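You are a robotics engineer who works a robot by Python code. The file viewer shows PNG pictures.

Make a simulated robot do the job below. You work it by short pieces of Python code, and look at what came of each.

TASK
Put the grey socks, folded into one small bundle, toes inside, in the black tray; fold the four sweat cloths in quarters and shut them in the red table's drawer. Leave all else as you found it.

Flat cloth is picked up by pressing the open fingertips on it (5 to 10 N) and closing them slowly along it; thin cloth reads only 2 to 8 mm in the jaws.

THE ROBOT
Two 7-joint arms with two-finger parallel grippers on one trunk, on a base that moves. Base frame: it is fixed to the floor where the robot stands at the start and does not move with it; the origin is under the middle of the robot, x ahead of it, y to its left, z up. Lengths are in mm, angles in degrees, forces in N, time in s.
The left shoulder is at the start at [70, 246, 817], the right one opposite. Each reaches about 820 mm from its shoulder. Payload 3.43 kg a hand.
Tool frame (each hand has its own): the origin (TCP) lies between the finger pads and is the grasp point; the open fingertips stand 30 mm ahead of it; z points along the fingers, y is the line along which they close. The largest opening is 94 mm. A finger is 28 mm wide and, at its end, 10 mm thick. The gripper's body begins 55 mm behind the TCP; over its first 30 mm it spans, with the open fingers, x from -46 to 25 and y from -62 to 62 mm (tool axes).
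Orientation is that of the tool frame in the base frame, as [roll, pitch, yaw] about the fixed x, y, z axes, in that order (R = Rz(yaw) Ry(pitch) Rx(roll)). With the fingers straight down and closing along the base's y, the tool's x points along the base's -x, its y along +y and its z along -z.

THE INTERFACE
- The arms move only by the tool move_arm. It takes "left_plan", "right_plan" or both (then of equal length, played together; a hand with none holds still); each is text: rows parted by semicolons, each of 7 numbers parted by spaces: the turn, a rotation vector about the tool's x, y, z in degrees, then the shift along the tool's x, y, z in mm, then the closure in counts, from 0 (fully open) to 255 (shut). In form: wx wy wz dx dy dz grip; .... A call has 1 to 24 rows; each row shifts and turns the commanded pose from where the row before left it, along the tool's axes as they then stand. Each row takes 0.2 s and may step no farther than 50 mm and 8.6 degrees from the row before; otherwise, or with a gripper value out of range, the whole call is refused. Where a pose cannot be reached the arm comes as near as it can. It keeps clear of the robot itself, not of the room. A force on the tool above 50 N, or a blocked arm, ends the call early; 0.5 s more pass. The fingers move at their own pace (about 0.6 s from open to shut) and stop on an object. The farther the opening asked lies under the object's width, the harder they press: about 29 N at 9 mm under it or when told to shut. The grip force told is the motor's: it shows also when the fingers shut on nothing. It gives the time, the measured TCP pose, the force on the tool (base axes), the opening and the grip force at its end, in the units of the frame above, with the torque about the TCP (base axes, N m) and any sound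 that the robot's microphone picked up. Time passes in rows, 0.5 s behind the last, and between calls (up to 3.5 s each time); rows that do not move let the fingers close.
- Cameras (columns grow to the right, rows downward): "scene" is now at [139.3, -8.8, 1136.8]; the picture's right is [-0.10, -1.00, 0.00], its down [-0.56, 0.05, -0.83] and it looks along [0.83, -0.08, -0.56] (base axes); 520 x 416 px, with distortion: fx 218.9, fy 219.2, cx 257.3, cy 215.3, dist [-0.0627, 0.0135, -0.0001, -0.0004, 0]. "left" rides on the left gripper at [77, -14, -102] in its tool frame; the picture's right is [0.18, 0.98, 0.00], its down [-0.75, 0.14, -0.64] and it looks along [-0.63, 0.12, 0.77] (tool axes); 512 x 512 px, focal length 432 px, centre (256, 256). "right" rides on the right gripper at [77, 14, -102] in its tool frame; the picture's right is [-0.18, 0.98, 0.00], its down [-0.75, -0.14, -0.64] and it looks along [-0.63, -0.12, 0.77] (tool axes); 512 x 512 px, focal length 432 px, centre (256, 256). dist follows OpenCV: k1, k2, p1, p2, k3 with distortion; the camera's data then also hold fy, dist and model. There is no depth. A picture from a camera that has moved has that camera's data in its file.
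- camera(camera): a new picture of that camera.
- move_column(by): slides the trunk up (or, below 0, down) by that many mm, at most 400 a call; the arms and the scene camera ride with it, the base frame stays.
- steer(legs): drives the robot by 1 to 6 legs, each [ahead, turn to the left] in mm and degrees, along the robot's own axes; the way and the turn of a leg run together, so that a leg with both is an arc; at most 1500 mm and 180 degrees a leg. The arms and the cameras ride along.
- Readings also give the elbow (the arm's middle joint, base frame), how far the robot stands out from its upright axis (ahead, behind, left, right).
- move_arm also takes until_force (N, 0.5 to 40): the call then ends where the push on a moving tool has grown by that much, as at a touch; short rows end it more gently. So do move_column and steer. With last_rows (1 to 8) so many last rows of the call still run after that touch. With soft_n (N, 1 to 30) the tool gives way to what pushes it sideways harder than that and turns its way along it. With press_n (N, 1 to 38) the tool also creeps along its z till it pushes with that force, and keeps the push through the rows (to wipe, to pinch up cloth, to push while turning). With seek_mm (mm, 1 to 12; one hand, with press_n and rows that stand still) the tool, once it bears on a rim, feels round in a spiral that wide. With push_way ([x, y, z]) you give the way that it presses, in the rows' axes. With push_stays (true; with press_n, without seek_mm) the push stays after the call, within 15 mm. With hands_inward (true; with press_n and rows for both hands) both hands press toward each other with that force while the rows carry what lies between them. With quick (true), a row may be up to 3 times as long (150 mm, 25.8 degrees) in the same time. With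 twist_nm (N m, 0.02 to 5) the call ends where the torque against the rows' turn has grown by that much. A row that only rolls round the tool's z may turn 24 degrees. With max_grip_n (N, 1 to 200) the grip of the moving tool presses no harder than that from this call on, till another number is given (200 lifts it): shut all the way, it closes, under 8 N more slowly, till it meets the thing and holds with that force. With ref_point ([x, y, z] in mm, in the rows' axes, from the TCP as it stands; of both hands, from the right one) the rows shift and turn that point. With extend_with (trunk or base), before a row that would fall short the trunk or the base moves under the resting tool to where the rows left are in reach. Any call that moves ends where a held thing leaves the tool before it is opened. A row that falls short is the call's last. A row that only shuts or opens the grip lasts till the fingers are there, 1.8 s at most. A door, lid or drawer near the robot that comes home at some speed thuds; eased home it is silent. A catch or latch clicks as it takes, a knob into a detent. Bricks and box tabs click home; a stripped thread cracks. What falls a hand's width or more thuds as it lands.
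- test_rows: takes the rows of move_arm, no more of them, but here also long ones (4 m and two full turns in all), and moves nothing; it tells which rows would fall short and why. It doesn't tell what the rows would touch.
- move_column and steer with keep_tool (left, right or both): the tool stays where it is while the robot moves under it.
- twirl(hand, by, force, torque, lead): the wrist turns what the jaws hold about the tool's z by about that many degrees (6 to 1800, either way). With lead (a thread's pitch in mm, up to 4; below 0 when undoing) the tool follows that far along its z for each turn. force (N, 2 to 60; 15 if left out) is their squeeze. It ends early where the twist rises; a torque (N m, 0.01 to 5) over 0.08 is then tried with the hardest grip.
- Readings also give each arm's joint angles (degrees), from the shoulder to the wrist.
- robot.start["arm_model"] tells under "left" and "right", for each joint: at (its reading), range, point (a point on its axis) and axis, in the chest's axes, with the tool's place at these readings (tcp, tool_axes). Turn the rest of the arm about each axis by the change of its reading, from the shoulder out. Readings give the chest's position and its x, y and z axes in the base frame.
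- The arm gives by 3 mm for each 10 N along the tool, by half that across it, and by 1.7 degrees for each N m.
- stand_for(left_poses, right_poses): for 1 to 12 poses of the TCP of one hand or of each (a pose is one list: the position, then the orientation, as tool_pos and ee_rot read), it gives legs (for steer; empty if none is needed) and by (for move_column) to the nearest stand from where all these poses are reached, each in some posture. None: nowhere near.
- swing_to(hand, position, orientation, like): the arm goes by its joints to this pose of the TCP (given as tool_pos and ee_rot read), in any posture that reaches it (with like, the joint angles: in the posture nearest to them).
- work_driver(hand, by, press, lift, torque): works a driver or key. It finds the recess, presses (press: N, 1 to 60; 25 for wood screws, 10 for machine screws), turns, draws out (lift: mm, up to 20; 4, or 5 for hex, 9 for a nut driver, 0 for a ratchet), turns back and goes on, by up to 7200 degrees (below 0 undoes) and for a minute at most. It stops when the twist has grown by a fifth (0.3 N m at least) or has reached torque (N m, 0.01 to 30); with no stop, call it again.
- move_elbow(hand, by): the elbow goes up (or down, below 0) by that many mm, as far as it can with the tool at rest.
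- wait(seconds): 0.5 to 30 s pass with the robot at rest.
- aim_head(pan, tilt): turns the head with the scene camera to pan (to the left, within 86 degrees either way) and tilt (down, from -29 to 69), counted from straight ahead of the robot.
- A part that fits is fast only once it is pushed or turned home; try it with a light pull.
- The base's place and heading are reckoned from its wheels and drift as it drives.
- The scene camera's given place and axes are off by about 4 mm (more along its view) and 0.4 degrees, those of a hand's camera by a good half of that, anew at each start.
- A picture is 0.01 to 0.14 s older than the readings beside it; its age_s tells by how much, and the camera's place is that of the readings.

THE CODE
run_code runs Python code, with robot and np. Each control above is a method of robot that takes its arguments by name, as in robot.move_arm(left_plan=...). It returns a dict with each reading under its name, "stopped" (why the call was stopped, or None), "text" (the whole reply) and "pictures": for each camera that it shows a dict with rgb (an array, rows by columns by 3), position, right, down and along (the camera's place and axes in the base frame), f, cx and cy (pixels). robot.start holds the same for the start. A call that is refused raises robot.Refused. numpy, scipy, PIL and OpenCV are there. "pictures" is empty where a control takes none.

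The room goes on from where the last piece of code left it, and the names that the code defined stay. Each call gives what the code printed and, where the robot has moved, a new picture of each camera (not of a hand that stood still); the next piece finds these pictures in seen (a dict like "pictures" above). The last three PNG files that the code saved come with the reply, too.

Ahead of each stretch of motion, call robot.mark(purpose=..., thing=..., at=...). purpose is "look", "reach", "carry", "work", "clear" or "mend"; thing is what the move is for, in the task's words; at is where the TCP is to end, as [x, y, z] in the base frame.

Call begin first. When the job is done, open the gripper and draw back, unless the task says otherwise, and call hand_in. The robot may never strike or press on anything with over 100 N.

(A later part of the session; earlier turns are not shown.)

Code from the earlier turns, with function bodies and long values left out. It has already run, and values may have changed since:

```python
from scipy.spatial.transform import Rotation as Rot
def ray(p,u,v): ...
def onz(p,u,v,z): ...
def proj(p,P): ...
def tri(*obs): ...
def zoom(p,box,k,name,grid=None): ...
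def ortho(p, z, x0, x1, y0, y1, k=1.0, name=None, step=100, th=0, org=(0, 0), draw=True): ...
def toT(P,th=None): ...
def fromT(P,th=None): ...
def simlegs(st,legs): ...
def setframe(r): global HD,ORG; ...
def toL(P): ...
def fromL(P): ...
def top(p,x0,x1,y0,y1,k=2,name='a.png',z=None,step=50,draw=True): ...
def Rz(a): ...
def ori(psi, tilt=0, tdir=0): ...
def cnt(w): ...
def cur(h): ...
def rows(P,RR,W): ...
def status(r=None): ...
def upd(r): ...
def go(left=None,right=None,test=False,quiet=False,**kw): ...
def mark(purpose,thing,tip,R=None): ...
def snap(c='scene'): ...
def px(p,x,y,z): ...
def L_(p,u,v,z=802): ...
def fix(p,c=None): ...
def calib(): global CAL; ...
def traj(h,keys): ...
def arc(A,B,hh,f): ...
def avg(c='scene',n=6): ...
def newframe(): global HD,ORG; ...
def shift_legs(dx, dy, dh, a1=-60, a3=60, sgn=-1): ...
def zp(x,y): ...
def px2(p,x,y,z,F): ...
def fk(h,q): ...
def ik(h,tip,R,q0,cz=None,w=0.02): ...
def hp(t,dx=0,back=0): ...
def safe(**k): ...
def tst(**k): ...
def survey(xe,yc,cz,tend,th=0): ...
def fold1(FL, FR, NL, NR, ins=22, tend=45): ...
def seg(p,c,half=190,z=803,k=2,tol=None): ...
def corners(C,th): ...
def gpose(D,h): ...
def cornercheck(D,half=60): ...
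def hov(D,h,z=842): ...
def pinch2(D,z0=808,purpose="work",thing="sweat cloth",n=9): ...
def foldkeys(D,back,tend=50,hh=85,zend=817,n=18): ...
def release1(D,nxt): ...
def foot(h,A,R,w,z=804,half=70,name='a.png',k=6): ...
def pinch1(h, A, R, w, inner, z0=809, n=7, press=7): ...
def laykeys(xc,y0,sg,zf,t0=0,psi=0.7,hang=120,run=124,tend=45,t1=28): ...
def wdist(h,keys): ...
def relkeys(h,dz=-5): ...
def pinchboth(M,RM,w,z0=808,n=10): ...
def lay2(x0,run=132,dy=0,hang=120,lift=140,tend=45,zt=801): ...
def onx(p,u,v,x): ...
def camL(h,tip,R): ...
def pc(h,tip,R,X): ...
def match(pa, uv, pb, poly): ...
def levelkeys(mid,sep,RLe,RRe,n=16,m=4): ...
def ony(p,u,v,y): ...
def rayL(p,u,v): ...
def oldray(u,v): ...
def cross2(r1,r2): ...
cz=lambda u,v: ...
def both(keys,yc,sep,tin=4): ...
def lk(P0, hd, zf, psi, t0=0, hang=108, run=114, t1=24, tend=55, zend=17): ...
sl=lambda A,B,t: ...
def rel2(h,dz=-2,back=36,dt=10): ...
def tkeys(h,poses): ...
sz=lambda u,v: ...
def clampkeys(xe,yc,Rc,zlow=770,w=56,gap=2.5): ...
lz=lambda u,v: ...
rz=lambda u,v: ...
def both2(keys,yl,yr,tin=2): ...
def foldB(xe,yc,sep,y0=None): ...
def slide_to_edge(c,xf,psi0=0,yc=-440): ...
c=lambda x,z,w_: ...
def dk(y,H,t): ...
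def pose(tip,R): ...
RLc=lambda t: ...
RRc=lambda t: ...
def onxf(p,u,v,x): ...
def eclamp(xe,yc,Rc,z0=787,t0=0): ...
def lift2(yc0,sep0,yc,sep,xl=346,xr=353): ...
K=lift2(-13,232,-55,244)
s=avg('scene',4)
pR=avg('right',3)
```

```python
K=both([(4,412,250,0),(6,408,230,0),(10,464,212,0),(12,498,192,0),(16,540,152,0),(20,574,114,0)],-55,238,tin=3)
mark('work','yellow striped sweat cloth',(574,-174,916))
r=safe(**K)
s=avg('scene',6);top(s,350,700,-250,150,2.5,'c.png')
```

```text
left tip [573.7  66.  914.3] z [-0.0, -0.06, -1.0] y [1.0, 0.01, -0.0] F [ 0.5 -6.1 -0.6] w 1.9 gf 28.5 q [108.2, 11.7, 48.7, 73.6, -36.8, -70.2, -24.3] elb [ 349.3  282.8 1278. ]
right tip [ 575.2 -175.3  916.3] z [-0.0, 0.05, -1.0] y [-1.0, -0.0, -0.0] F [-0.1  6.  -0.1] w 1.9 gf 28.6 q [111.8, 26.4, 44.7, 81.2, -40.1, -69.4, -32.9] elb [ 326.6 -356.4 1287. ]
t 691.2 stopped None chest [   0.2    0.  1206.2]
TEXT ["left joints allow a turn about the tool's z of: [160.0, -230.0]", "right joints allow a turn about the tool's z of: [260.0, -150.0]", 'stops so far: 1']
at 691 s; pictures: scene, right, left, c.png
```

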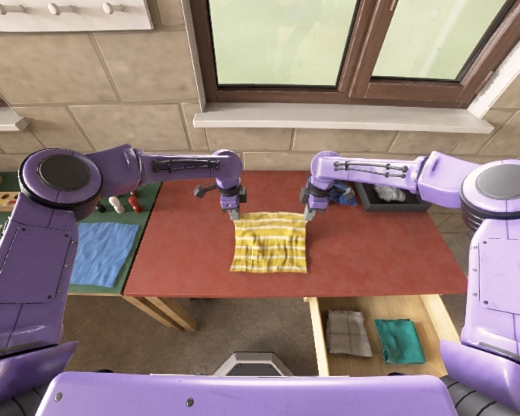

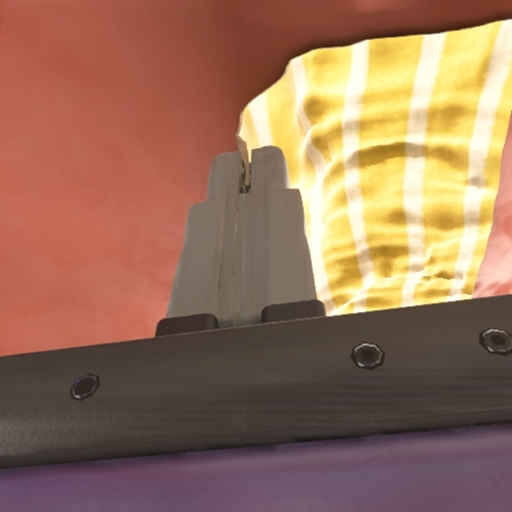

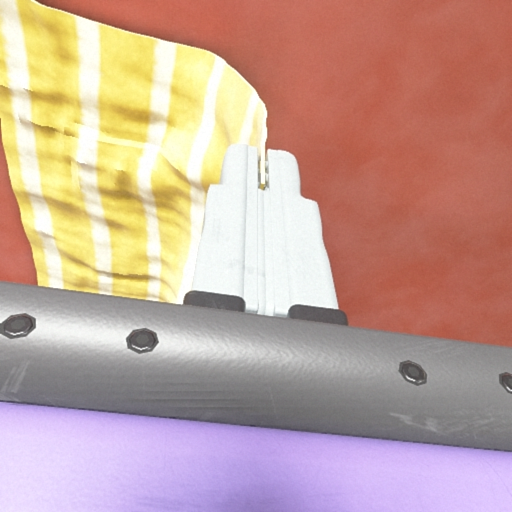

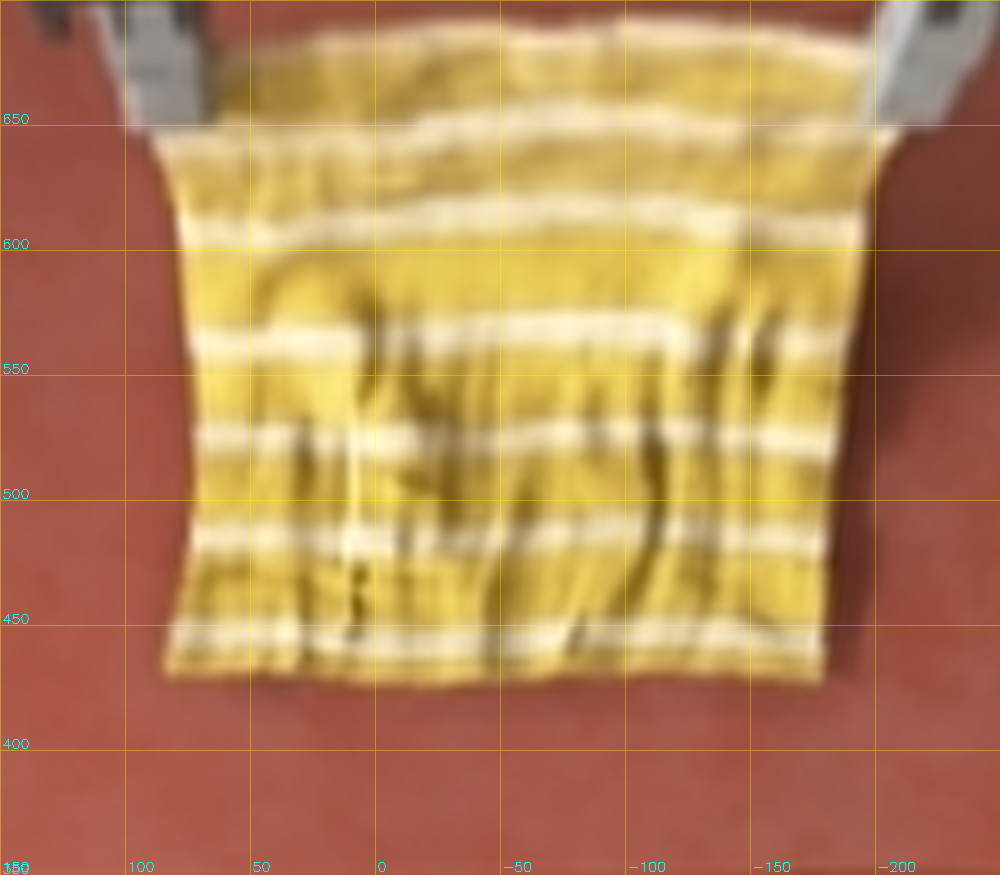

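```python
xe=428
K=both([(3,xe+128,111,0),(6,xe+98,105,9),(9,xe+70,90,20),(12,xe+49,66,31),(15,xe+36,39,41),(18,xe+28,14,47)],-49,234,tin=2)
mark('work','yellow striped sweat cloth',K['right'][-1][1],K['right'][-1][2])
r=safe(**K)
s=avg('scene',6);top(s,350,700,-250,150,2.5,'c.png')
```

```text
left tip [453.6  70.7 813.7] z [0.72, -0.04, -0.69] y [0.69, -0.01, 0.73] F [ 1.2 -7.5 -1.6] w 1.9 gf 28.6 q [106.5, -2.4, 28.7, 119.0, -132.2, -76.2, 85.6] elb [ 353.3  220.4 1264. ]
right tip [ 453.1 -170.4  813.9] z [0.72, 0.03, -0.69] y [-0.69, -0.01, -0.73] F [1.6 3.8 1.6] w 1.9 gf 29.3 q [99.5, 32.6, 29.6, 126.4, -152.1, -78.1, 66.8] elb [ 322.  -389.9 1223. ]
t 695.4 stopped None chest [  -0.3   -0.1 1206.7]
TEXT ["left joints allow a turn about the tool's z of: [50.0, -160.0]", "right joints allow a turn about the tool's z of: [160.0, -120.0]", 'stops so far: 1']
at 695 s; pictures: scene, right, left, c.png
```

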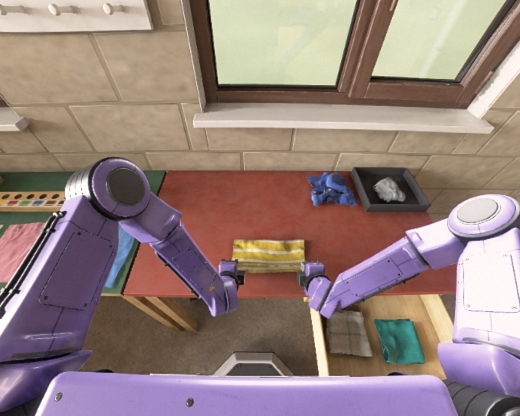

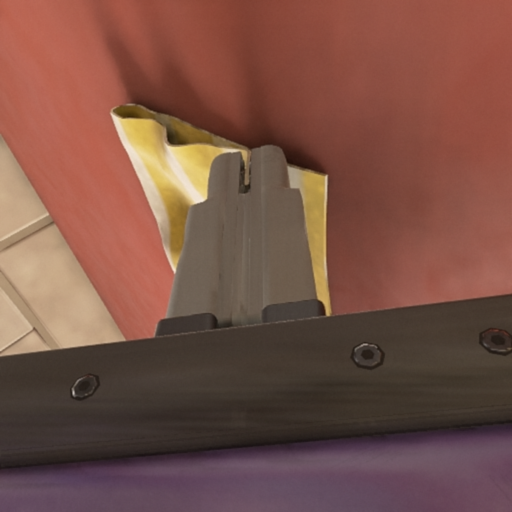

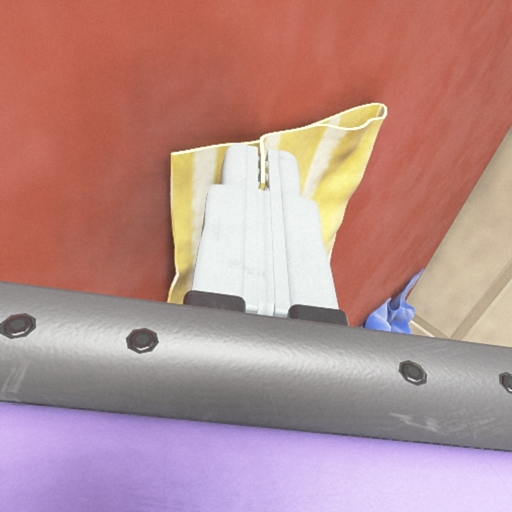

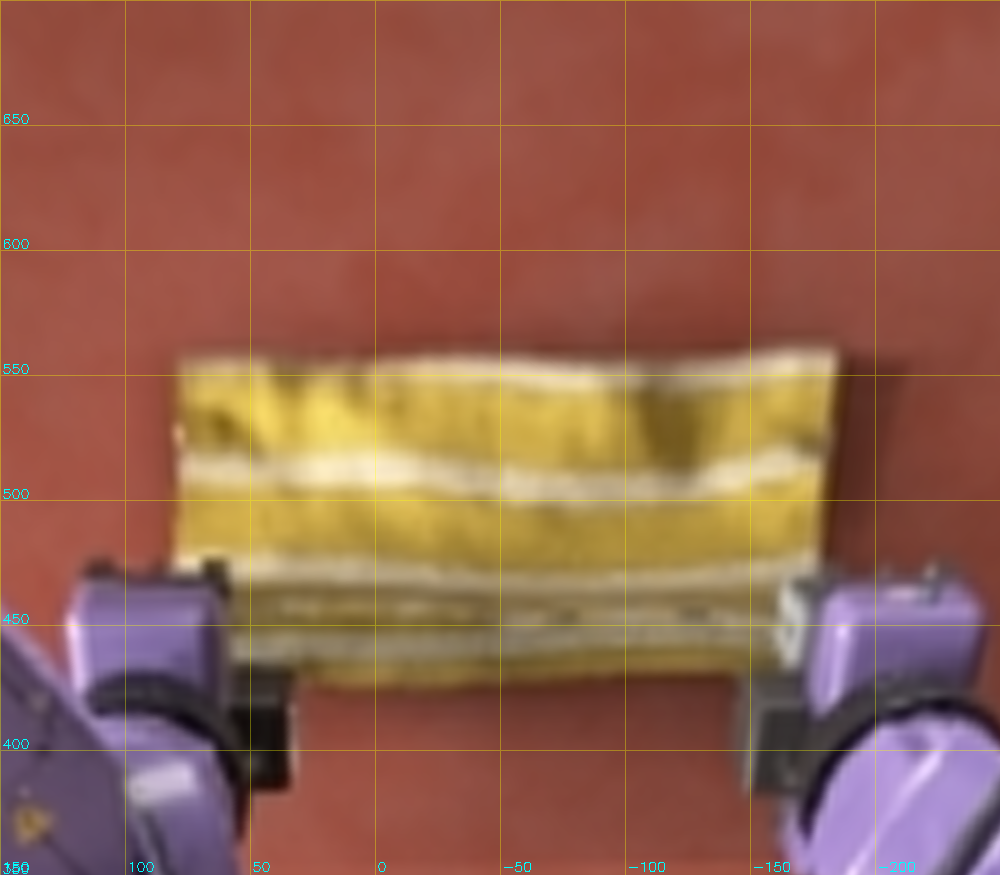

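```python
kl,el=rel2('left');kr,er=rel2('right');cy=(491,-49)
KL=kl+[(11,el+[5,20,45],ori(-90,24,-15),30),(22,(470,200,900),ori(-90,10,-90),48)]
KR=kr+[(10,er+[6,0,40],ori(82,27,0),34),(17,(470,-105,872),ori(41,12,0),70),(24,(*cy,845),ori(0),88)]
mark('clear','yellow striped sweat cloth',(*cy,845))
r=safe(left=KL,right=KR)
s=avg('scene',6);top(s,350,700,-250,150,2.5,'c.png')
```

```text
left tip [468.6 201.9 900.4] z [0.01, -0.18, -0.98] y [1.0, 0.01, 0.01] F [-0.1  0.2 -1. ] w 49.1 gf 0.0 q [128.7, 36.2, 26.1, 110.2, -44.6, -46.5, -37.7] elb [ 275.1  406.9 1336. ]
right tip [491.7 -49.9 844.3] z [0.01, -0.01, -1.0] y [0.0, 1.0, -0.01] F [ 0.1 -0.2  0.2] w 88.3 gf 0.1 q [106.6, 10.2, 45.3, 89.5, -52.9, -59.3, 80.9] elb [ 351.8 -277.1 1268. ]
t 700.9 stopped None chest [  -0.3    0.3 1205.9]
TEXT ["left joints allow a turn about the tool's z of: [150.0, -280.0]", "right joints allow a turn about the tool's z of: [130.0, -270.0]", 'stops so far: 1']
at 701 s; pictures: scene, right, left, c.png
```

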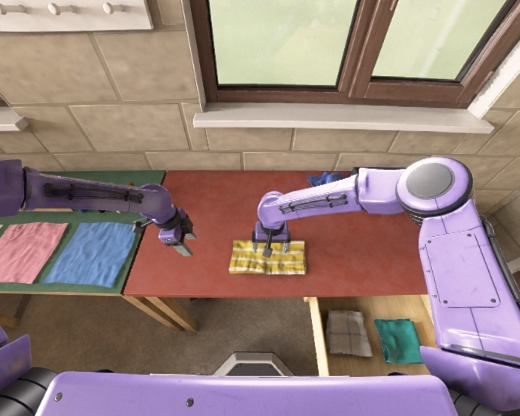

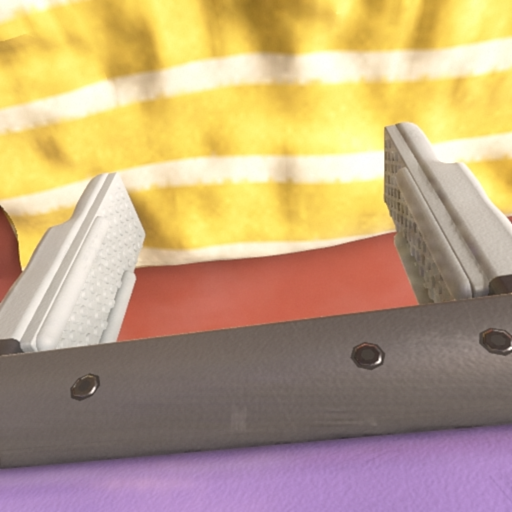

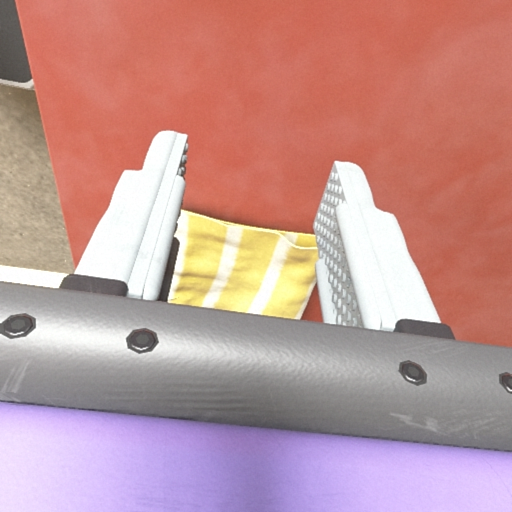

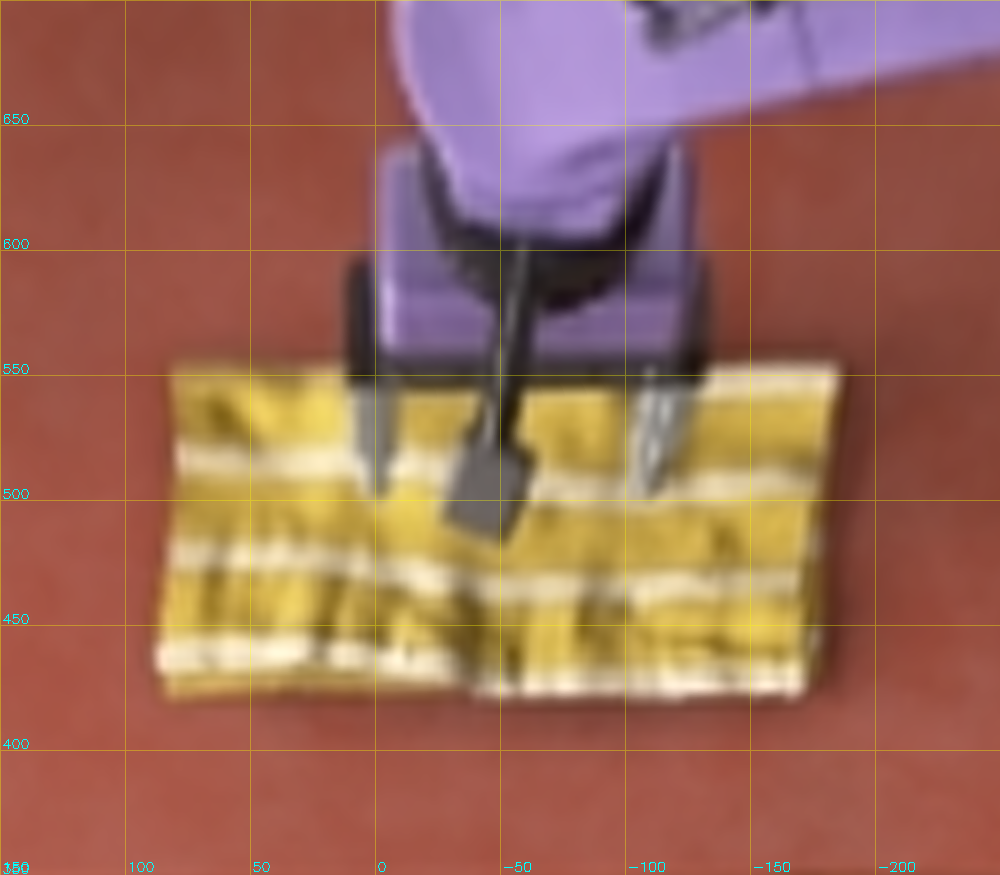

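```python
mark('work','yellow striped sweat cloth',(469,-440,802))
r=slide_to_edge((489,-49),469);status(r)
s=avg('scene',6);top(s,300,650,-580,-300,2.8,'c.png')
```

```text
left tip [468.3 202.  900.5] z [0.01, -0.18, -0.98] y [1.0, 0.01, 0.01] F [-0.   0.2 -0.7] w 49.1 gf 0.0 q [128.6, 36.2, 26.1, 110.2, -44.6, -46.5, -37.7] elb [ 275.1  406.9 1336. ]
right tip [ 469.4 -439.   803.2] z [0.0, 0.0, -1.0] y [-1.0, -0.01, -0.0] F [1.5 1.1 3.8] w 88.0 gf 0.1 q [105.2, 66.5, 39.5, 91.3, -66.7, -62.5, -53.7] elb [ 203.6 -503.8 1219. ]
t 707.5 stopped None chest [  -0.6    0.5 1206.2]
TEXT ["right joints allow a turn about the tool's z of: [310.0, -120.0]", 'stops so far: 1']
at 708 s; pictures: scene, right, c.png
```

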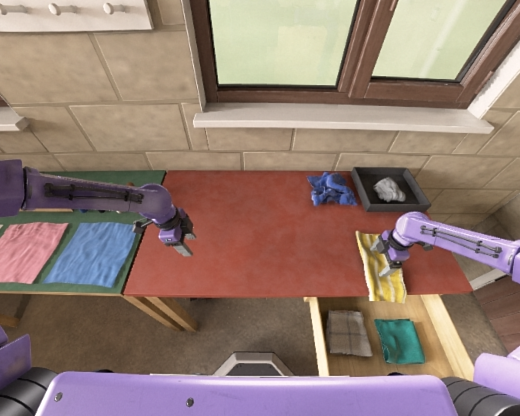

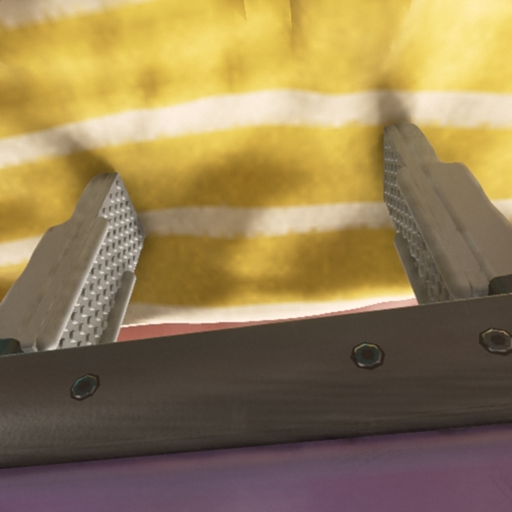

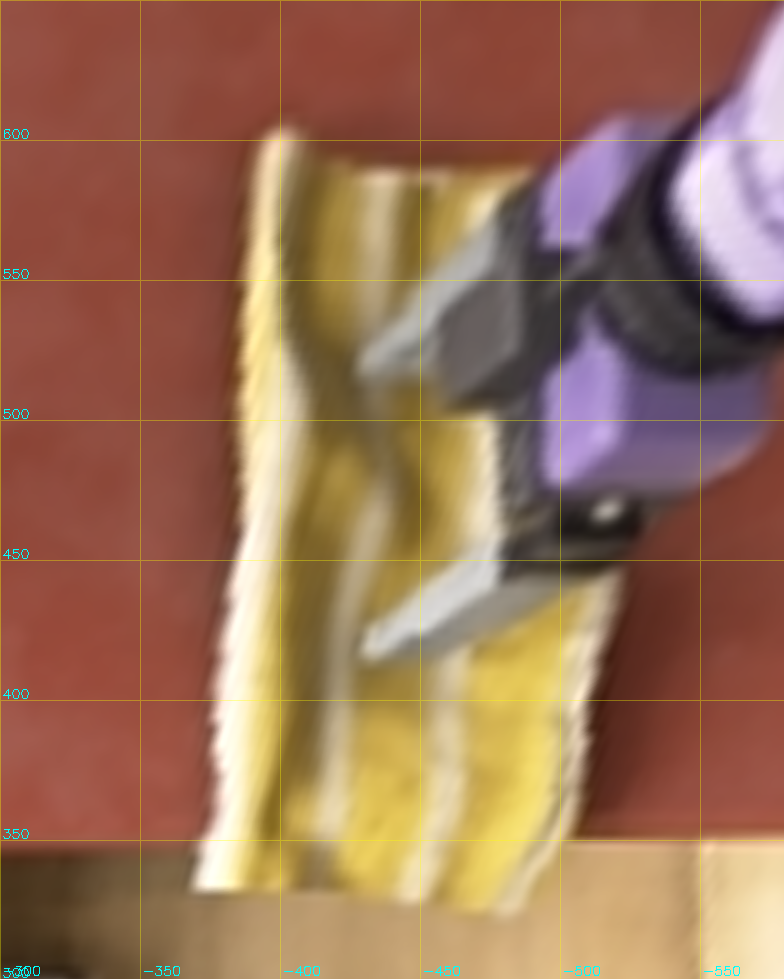

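```python
p,R=cur('right');Rc=ori(87,68,-3);yc=-434
K=[(3,p+[-5,0,35],R,80),(9,(374,yc,862),ori(88,38,-2),48),(13,(316,yc+1,835),Rc,40),(16,(316,yc+1,804),Rc,40)]
print(wdist('right',K).min())
mark('reach','yellow striped sweat cloth',(354,yc,800),Rc)
r=safe(right=K)
s=avg('scene',6);top(s,300,650,-580,-300,2.8,'c.png');pR=avg('right',3);zoom(pR,(100,0,400,330),3,'b.png')
```

```text
295.0
right max step [23.6  7.5]
right hand would fall short: row 12, 13 (row 12: joint 2, 5 at its end (1 is at the shoulder); short by 8.0 mm and 3.0 degrees; another posture of the arm reaches the last pose; with extend_with the robot looks for a place from which the rows are in reach)

Traceback (most recent call last):
  File "code225", line 5, in <module>
    r=safe(right=K)
  File "code42", line 8, in safe
    print(buf.getvalue());raise RuntimeError('not in reach, nothing moved')
                          ^^^^^^^^^^^^^^^^^^^^^^^^^^^^^^^^^^^^^^^^^^^^^^^^^
RuntimeError: not in reach, nothing moved
at 708 s; pictures: scene
```

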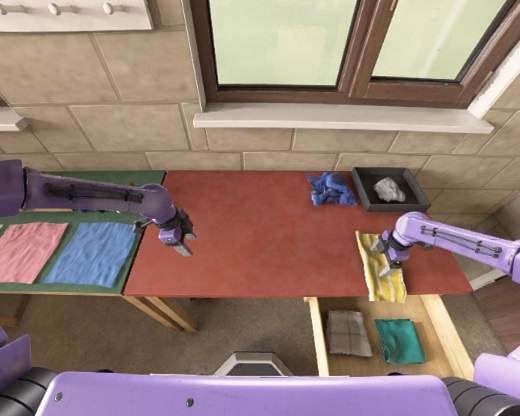

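```python
for Rc_,mid in [(ori(90.7,68,.7),ori(90.7,38,.7)),(ori(88,66,-2),ori(89,38,-1)),(ori(88,64,-2),ori(89,38,-1))]:
  for n in (0,3):
    K=[(3,p+[-5,0,35],R,80),(9,(374,yc,862),mid,48),(13+n,(318,yc+1,835),Rc_,40),(16+n,(318,yc+1,804),Rc_,40)]
    t=go(right=K,test=True)
```

```text
right max step [23.   7.5]
every row is in reach
right max step [22.7  6.3]
every row is in reach
right max step [22.8  7. ]
right hand would fall short: row 13 (row 13: joint 2, 5 at its end (1 is at the shoulder); short by 15.0 mm and 7.0 degrees; another posture of the arm reaches the last pose; with extend_with the robot looks for a place from which the rows are in reach)
right max step [22.7  6.3]
right hand would fall short: row 15, 16 (row 15: joint 2, 5 at its end (1 is at the shoulder); short by 9.0 mm and 4.0 degrees; another posture of the arm reaches the last pose; with extend_with the robot looks for a place from which the rows are in reach)
right max step [22.6  6.5]
right hand would fall short: row 13 (row 13: joint 2, 5 at its end (1 is at the shoulder); short by 13.0 mm and 6.0 degrees; another posture of the arm reaches the last pose; with extend_with the robot looks for a place from which the rows are in reach)
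right max step [22.7  6.3]
right hand would fall short: row 15, 16 (row 15: joint 2, 5 at its end (1 is at the shoulder); short by 5.0 mm and 2.0 degrees; another posture of the arm reaches the last pose; with extend_with the robot looks for a place from which the rows are in reach)
at 708 s; pictures: scene
```

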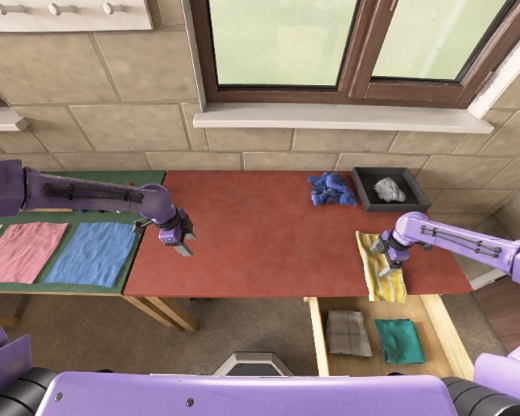

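```python
mark('work','yellow striped sweat cloth',(472,-439,802))
r=safe(press_n=4,quiet=True,right=[(3,(472,-439,p[2]),ori(95.5),88)])
p,R=cur('right');Rc=ori(90.7,68,.7);yc=-445
K=[(3,p+[-5,0,35],R,80),(9,(376,yc,862),ori(90.7,38,.7),48),(13,(319,yc,835),Rc,40),(16,(320,yc,805),Rc,40)]
mark('reach','yellow striped sweat cloth',(354,yc,800),Rc)
r=safe(right=K)
s=avg('scene',6);top(s,300,650,-580,-300,2.8,'c.png');pR=avg('right',3);zoom(pR,(100,0,400,330),3,'b.png')
```

```text
left tip [468.6 201.7 900.6] z [0.01, -0.18, -0.98] y [1.0, 0.01, 0.01] F [ 0.5 -0.4 -0.3] w 49.1 gf 0.1 q [128.6, 36.2, 26.1, 110.2, -44.7, -46.4, -37.7] elb [ 275.1  406.9 1336. ]
right tip [ 320.5 -444.4  804.2] z [0.93, 0.02, -0.38] y [-0.38, -0.0, -0.93] F [ 1.2 -1.5  2. ] w 40.2 gf 0.1 q [107.2, 140.3, 21.2, 116.5, -137.3, 20.1, -99.4] elb [-128.9 -439.4 1116. ]
t 712.3 stopped None chest [  -0.3    0.1 1206.6]
TEXT ["right joints allow a turn about the tool's z of: [300.0, -90.0]", 'stops so far: 1']
at 712 s; pictures: scene, right, c.png, b.png
```

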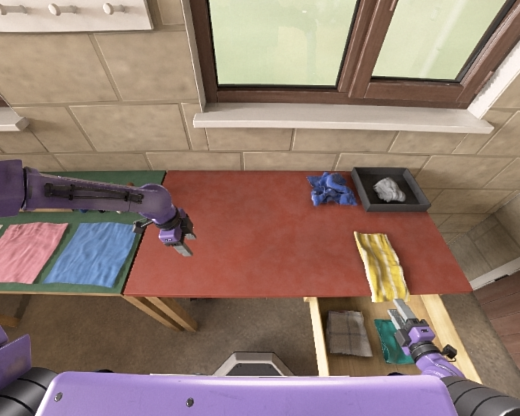

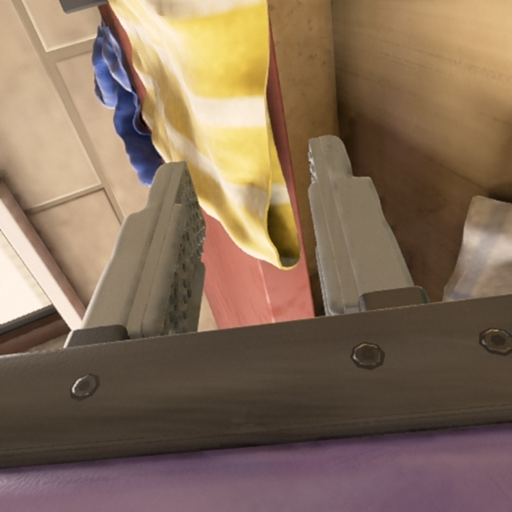

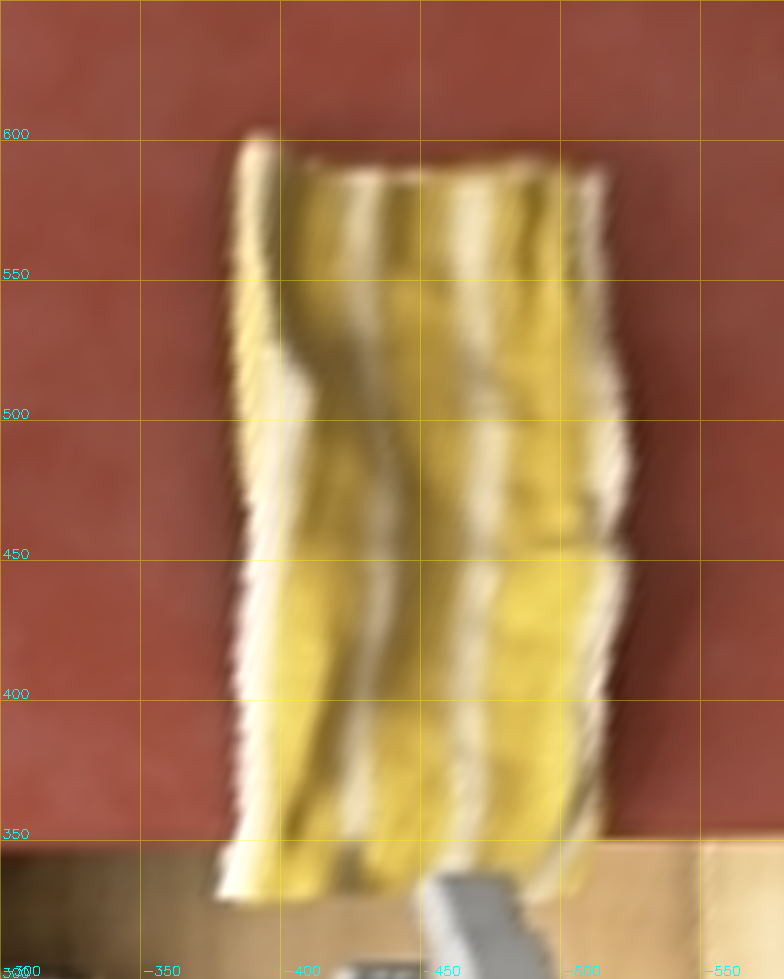

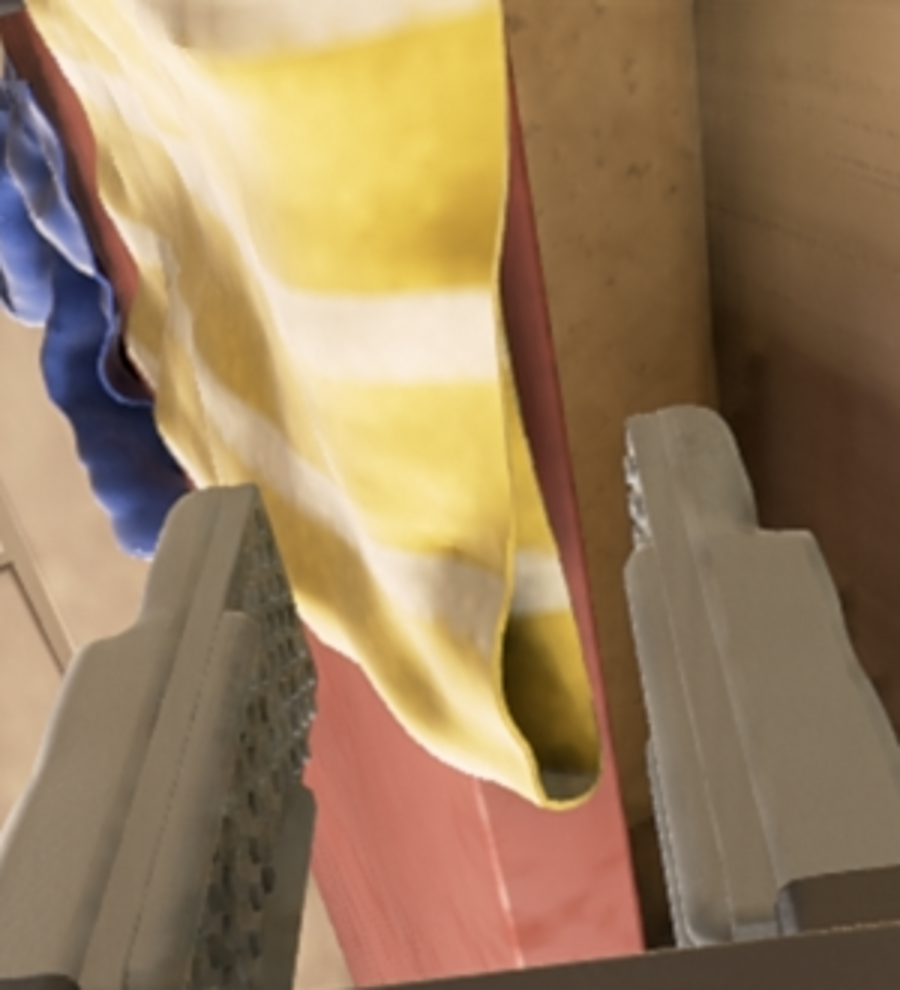

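```python
for uv in [(266,60),(267,100),(272,130),(280,165),(288,195),(296,235)]:
    print(uv,onxf(pR,*uv,331),onxf(pR,*uv,335))
```

```text
(266, 60) [ 331.  -480.3  789.3] [ 335.  -479.   787.8]
(267, 100) [ 331.  -467.8  791.2] [ 335.  -466.1  789.8]
(272, 130) [ 331.  -456.9  791.3] [ 335.  -454.9  789.8]
(280, 165) [ 331.  -442.4  790.5] [ 335.  -440.1  789. ]
(288, 195) [ 331.  -428.4  789.2] [ 335.  -425.6  787.7]
(296, 235) [ 331.  -407.6  788.5] [ 335.  -404.2  787. ]
at 712 s; pictures: none, as the robot has not moved
```

```python
K=eclamp(354.5,-444,Rc,780)
r=safe(right=K)
```

```text
left tip [468.7 201.5 900.8] z [0.01, -0.17, -0.98] y [1.0, 0.01, 0.01] F [ 0.5 -0.5 -0.5] w 49.1 gf 0.0 q [128.6, 36.2, 26.1, 110.2, -44.6, -46.5, -37.7] elb [ 275.1  406.9 1336. ]
right tip [ 355.4 -443.8  800.8] z [0.93, 0.01, -0.37] y [-0.37, -0.0, -0.93] F [ 3.  -1.3  2.1] w 8.9 gf 29.0 q [113.4, 136.2, 18.0, 114.7, -121.9, 17.8, -111.6] elb [-104.9 -453.1 1100. ]
t 714.8 stopped None chest [  -0.4    0.1 1206.2]
TEXT ["right joints allow a turn about the tool's z of: [300.0, -100.0]", 'stops so far: 1']
at 715 s; pictures: scene, right
```

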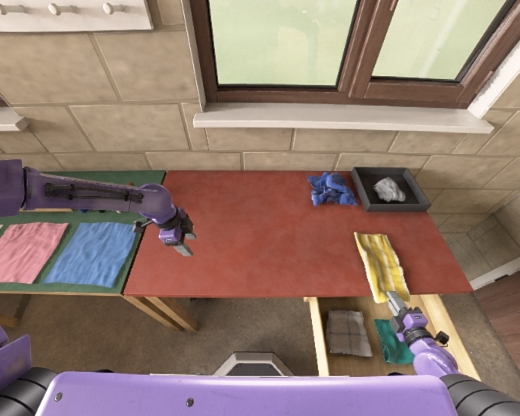

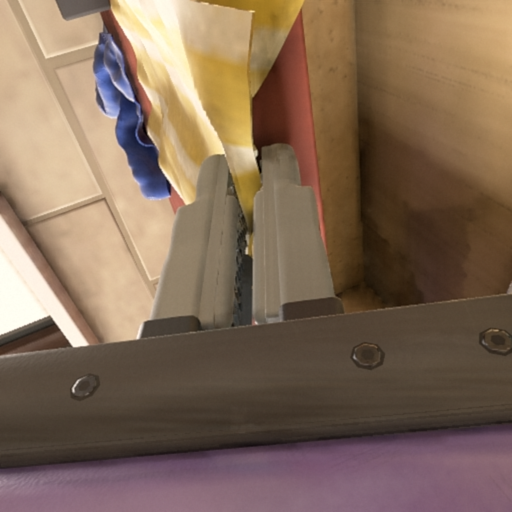

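```python
pR=avg('right',4);zoom(pR,(160,0,340,330),3.3,'b.png');s=avg('scene',6);zoom(s,(345,225,435,330),9,'a.png')
```

```text
at 715 s; pictures: b.png, a.png
```

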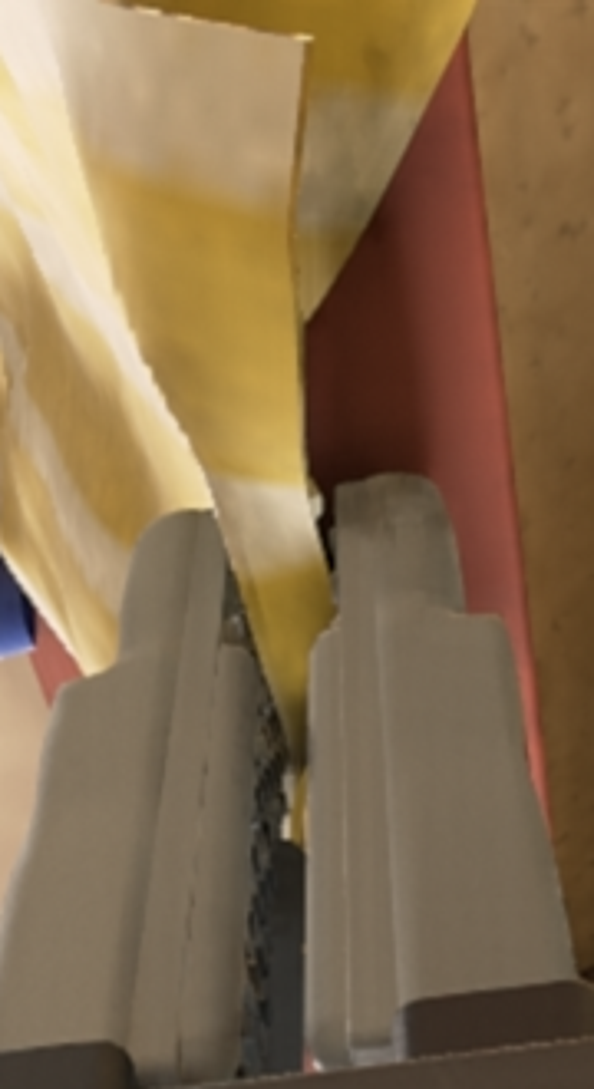

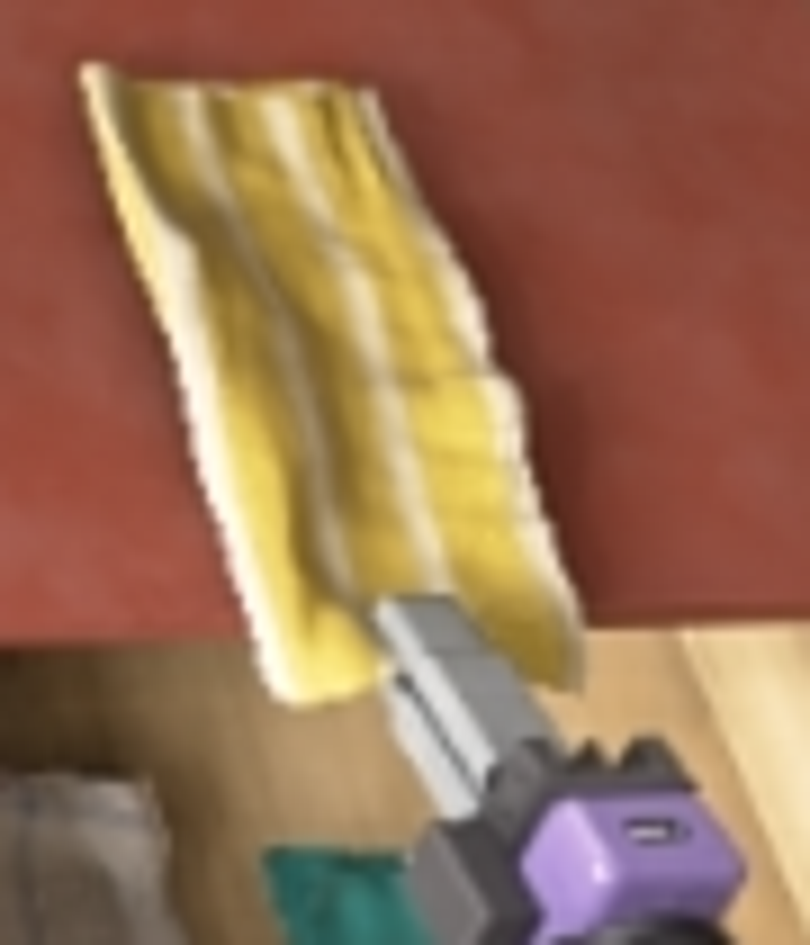

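```python
mark('carry','yellow striped sweat cloth',(368,-444,925),ori(90.7,30,.7))
K=[(2,(354,-444,820),Rc,0),(9,(372,-444,920),ori(90.7,30,.7),0)]
r=safe(right=K)
pR=avg('right',4);zoom(pR,(100,0,400,330),3,'b.png');s=avg('scene',6);zoom(s,(345,215,455,330),8,'a.png')
```

```text
left tip [468.7 201.4 900.9] z [0.01, -0.17, -0.98] y [1.0, 0.01, 0.01] F [ 0.3  0.2 -0.3] w 49.1 gf 0.1 q [128.7, 36.2, 26.1, 110.2, -44.5, -46.6, -37.7] elb [ 275.1  406.9 1336. ]
right tip [ 371.9 -443.9  919.8] z [0.5, 0.01, -0.87] y [-0.87, -0.01, -0.5] F [ 0.8 -0.9  0.4] w 8.9 gf 29.2 q [97.7, 122.9, 65.0, 135.8, -99.4, -60.2, -55.3] elb [ -62.4 -503.9 1176. ]
t 717.3 stopped None chest [  -0.5    0.  1205.8]
TEXT ["right joints allow a turn about the tool's z of: [230.0, -120.0]", 'stops so far: 1']
at 717 s; pictures: scene, right, b.png, a.png
```

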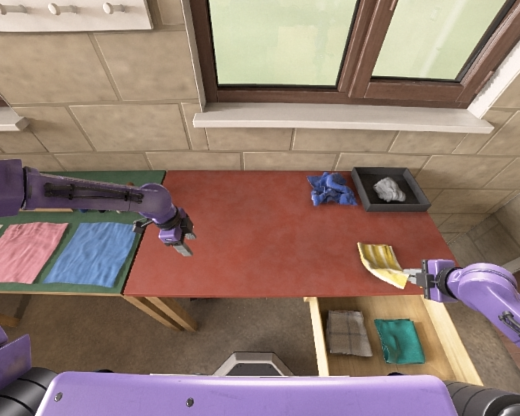

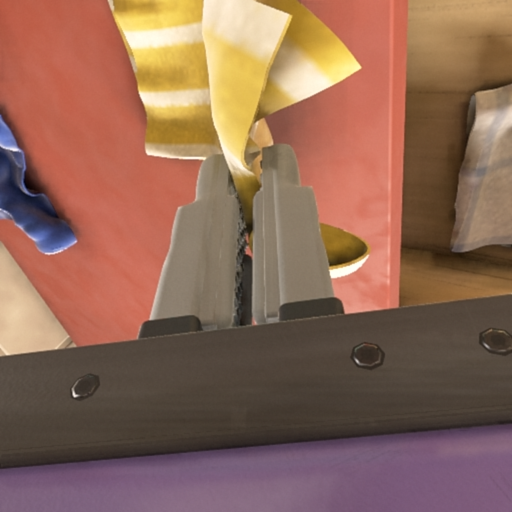

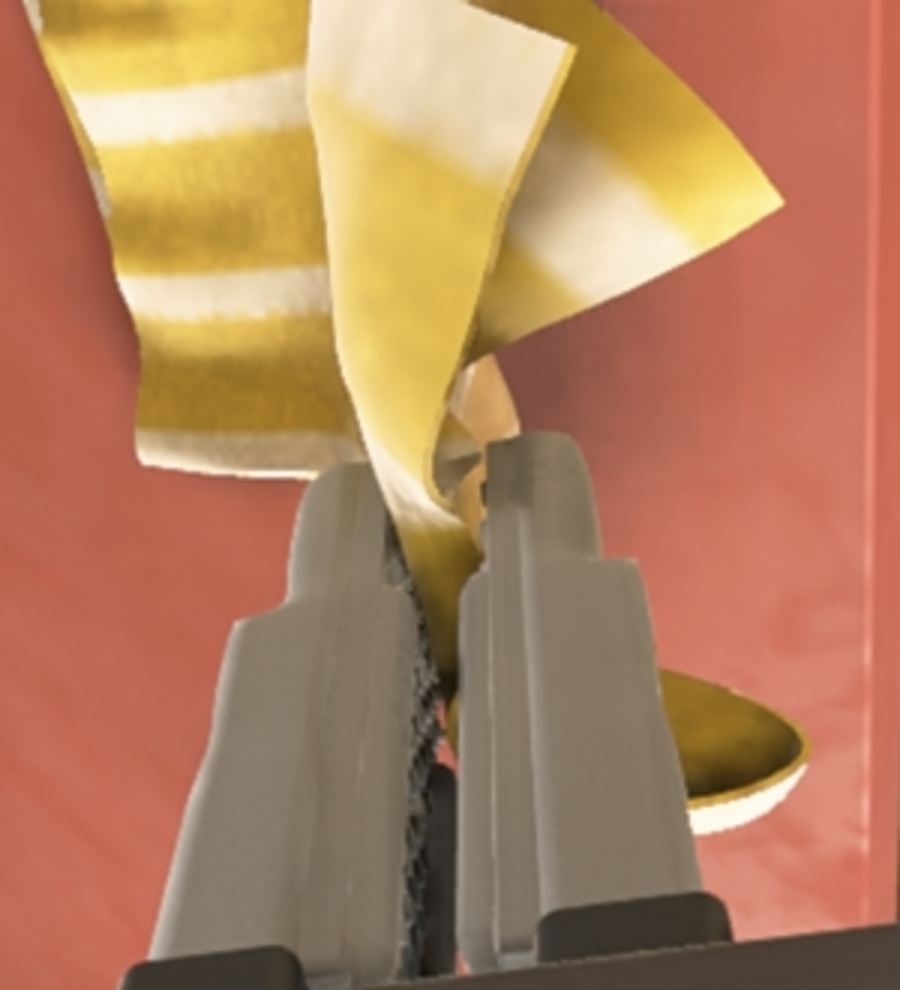

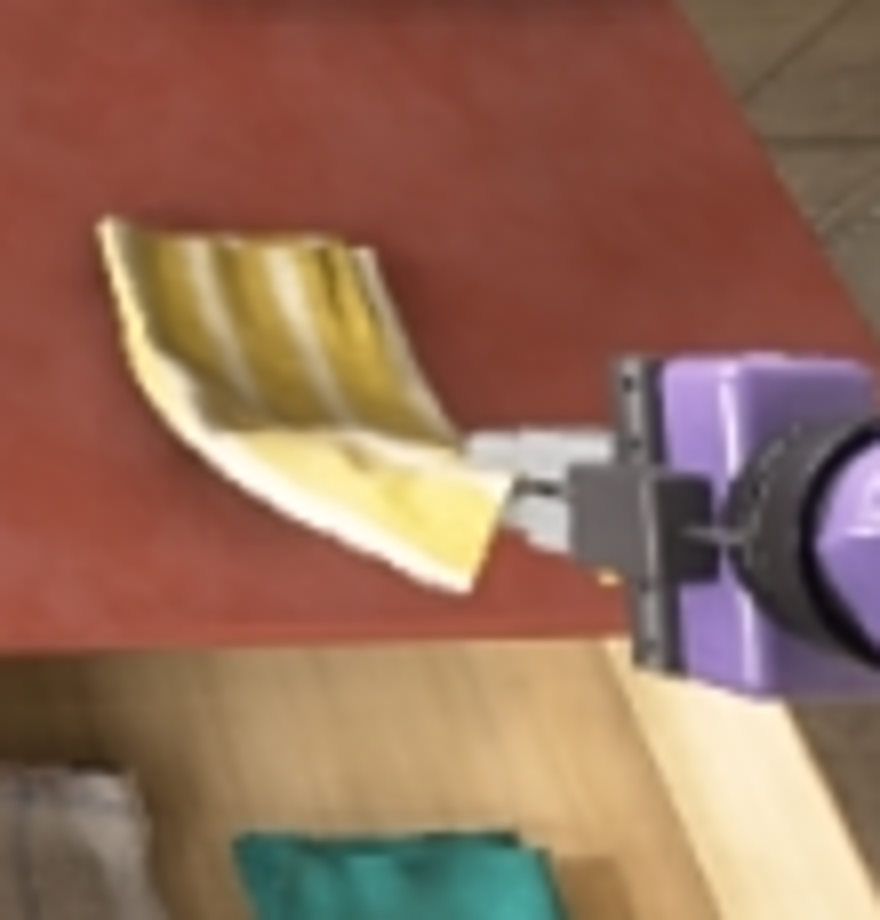

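```python
mark('carry','yellow striped sweat cloth',(238,-440,965),ori(180.7,10,90.7))
K=[(6,(372,-444,1035),ori(95,8,10),0),(11,(310,-442,1040),ori(125,6,60),0),(20,(238,-440,965),ori(180.7,10,90.7),0)]
r=safe(right=K)
pR=avg('right',4);s=avg('scene',6);zoom(s,(320,250,520,400),5,'a.png')
```

```text
left tip [468.7 201.4 900.8] z [0.01, -0.17, -0.98] y [1.0, 0.01, 0.01] F [ 0.3  0.1 -0.4] w 49.1 gf 0.1 q [128.7, 36.2, 26.1, 110.2, -44.5, -46.6, -37.7] elb [ 275.1  406.9 1336. ]
right tip [ 238.  -439.8  964.8] z [-0.01, 0.17, -0.99] y [0.01, -0.99, -0.17] F [-0.1 -0.2  0. ] w 5.9 gf 23.0 q [111.5, 133.4, 72.4, 136.9, -48.9, -122.6, -131.9] elb [ -93.2 -476.3 1132. ]
t 721.9 stopped None chest [  -0.3    0.  1205.8]
TEXT ["right joints allow a turn about the tool's z of: [350.0, -70.0]", 'stops so far: 1']
at 722 s; pictures: scene, right, a.png
```

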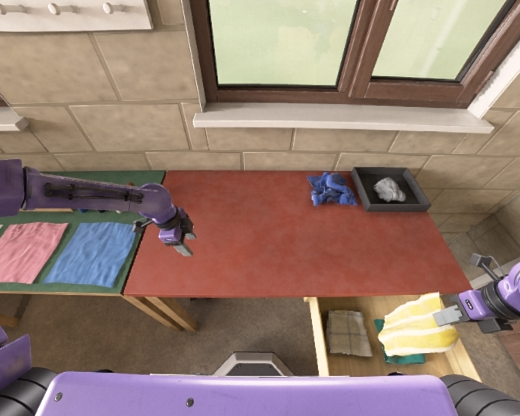

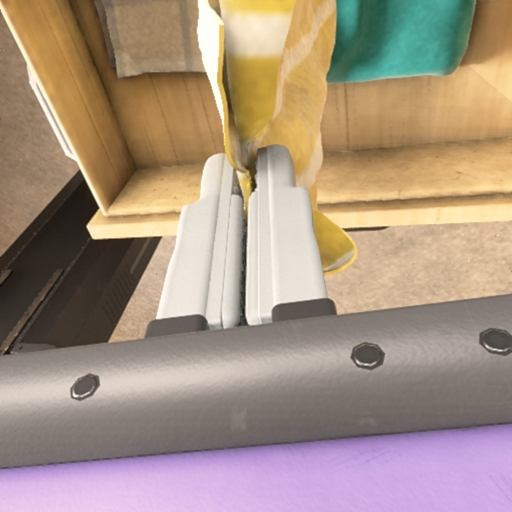

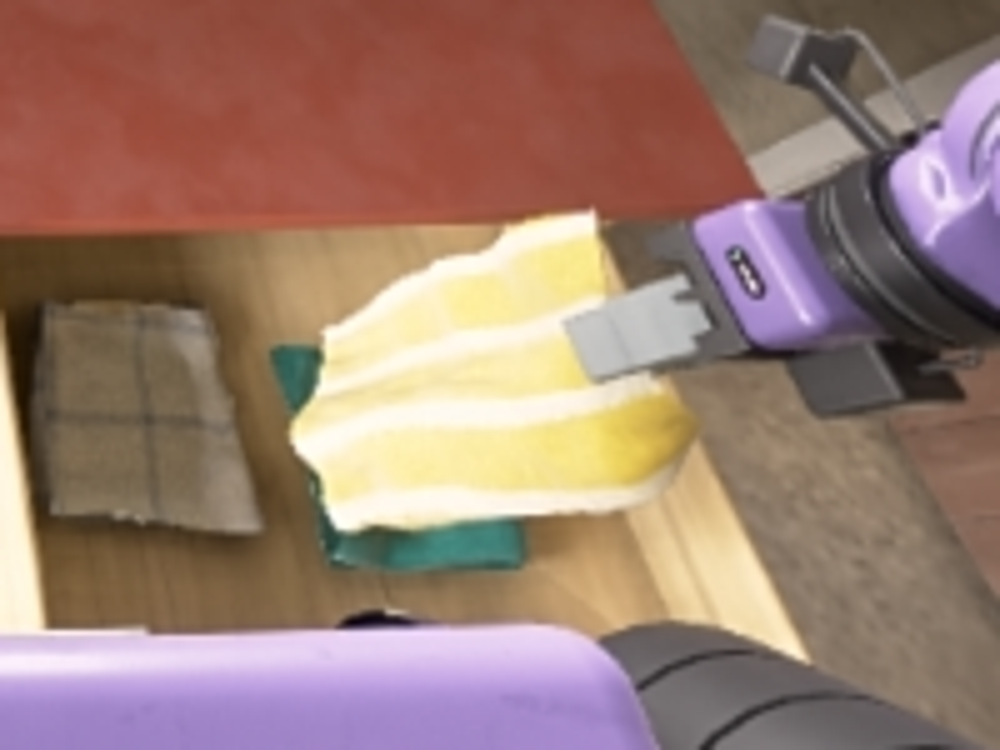

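```python
for uv in [(384.4,315.6),(378.2,337.4),(387.6,356.2)]: print(ony(s,*uv,-440),ony(s,*uv,-430))
zoom(pR,(150,0,400,300),3.3,'b.png')
```

```text
[ 299.4 -440.   740. ] [ 295.4 -430.   757.4]
[ 245.4 -440.   658.9] [ 242.6 -430.   678.2]
[ 185.3 -440.   686.9] [ 183.9 -430.   705.5]
at 722 s; pictures: b.png
```

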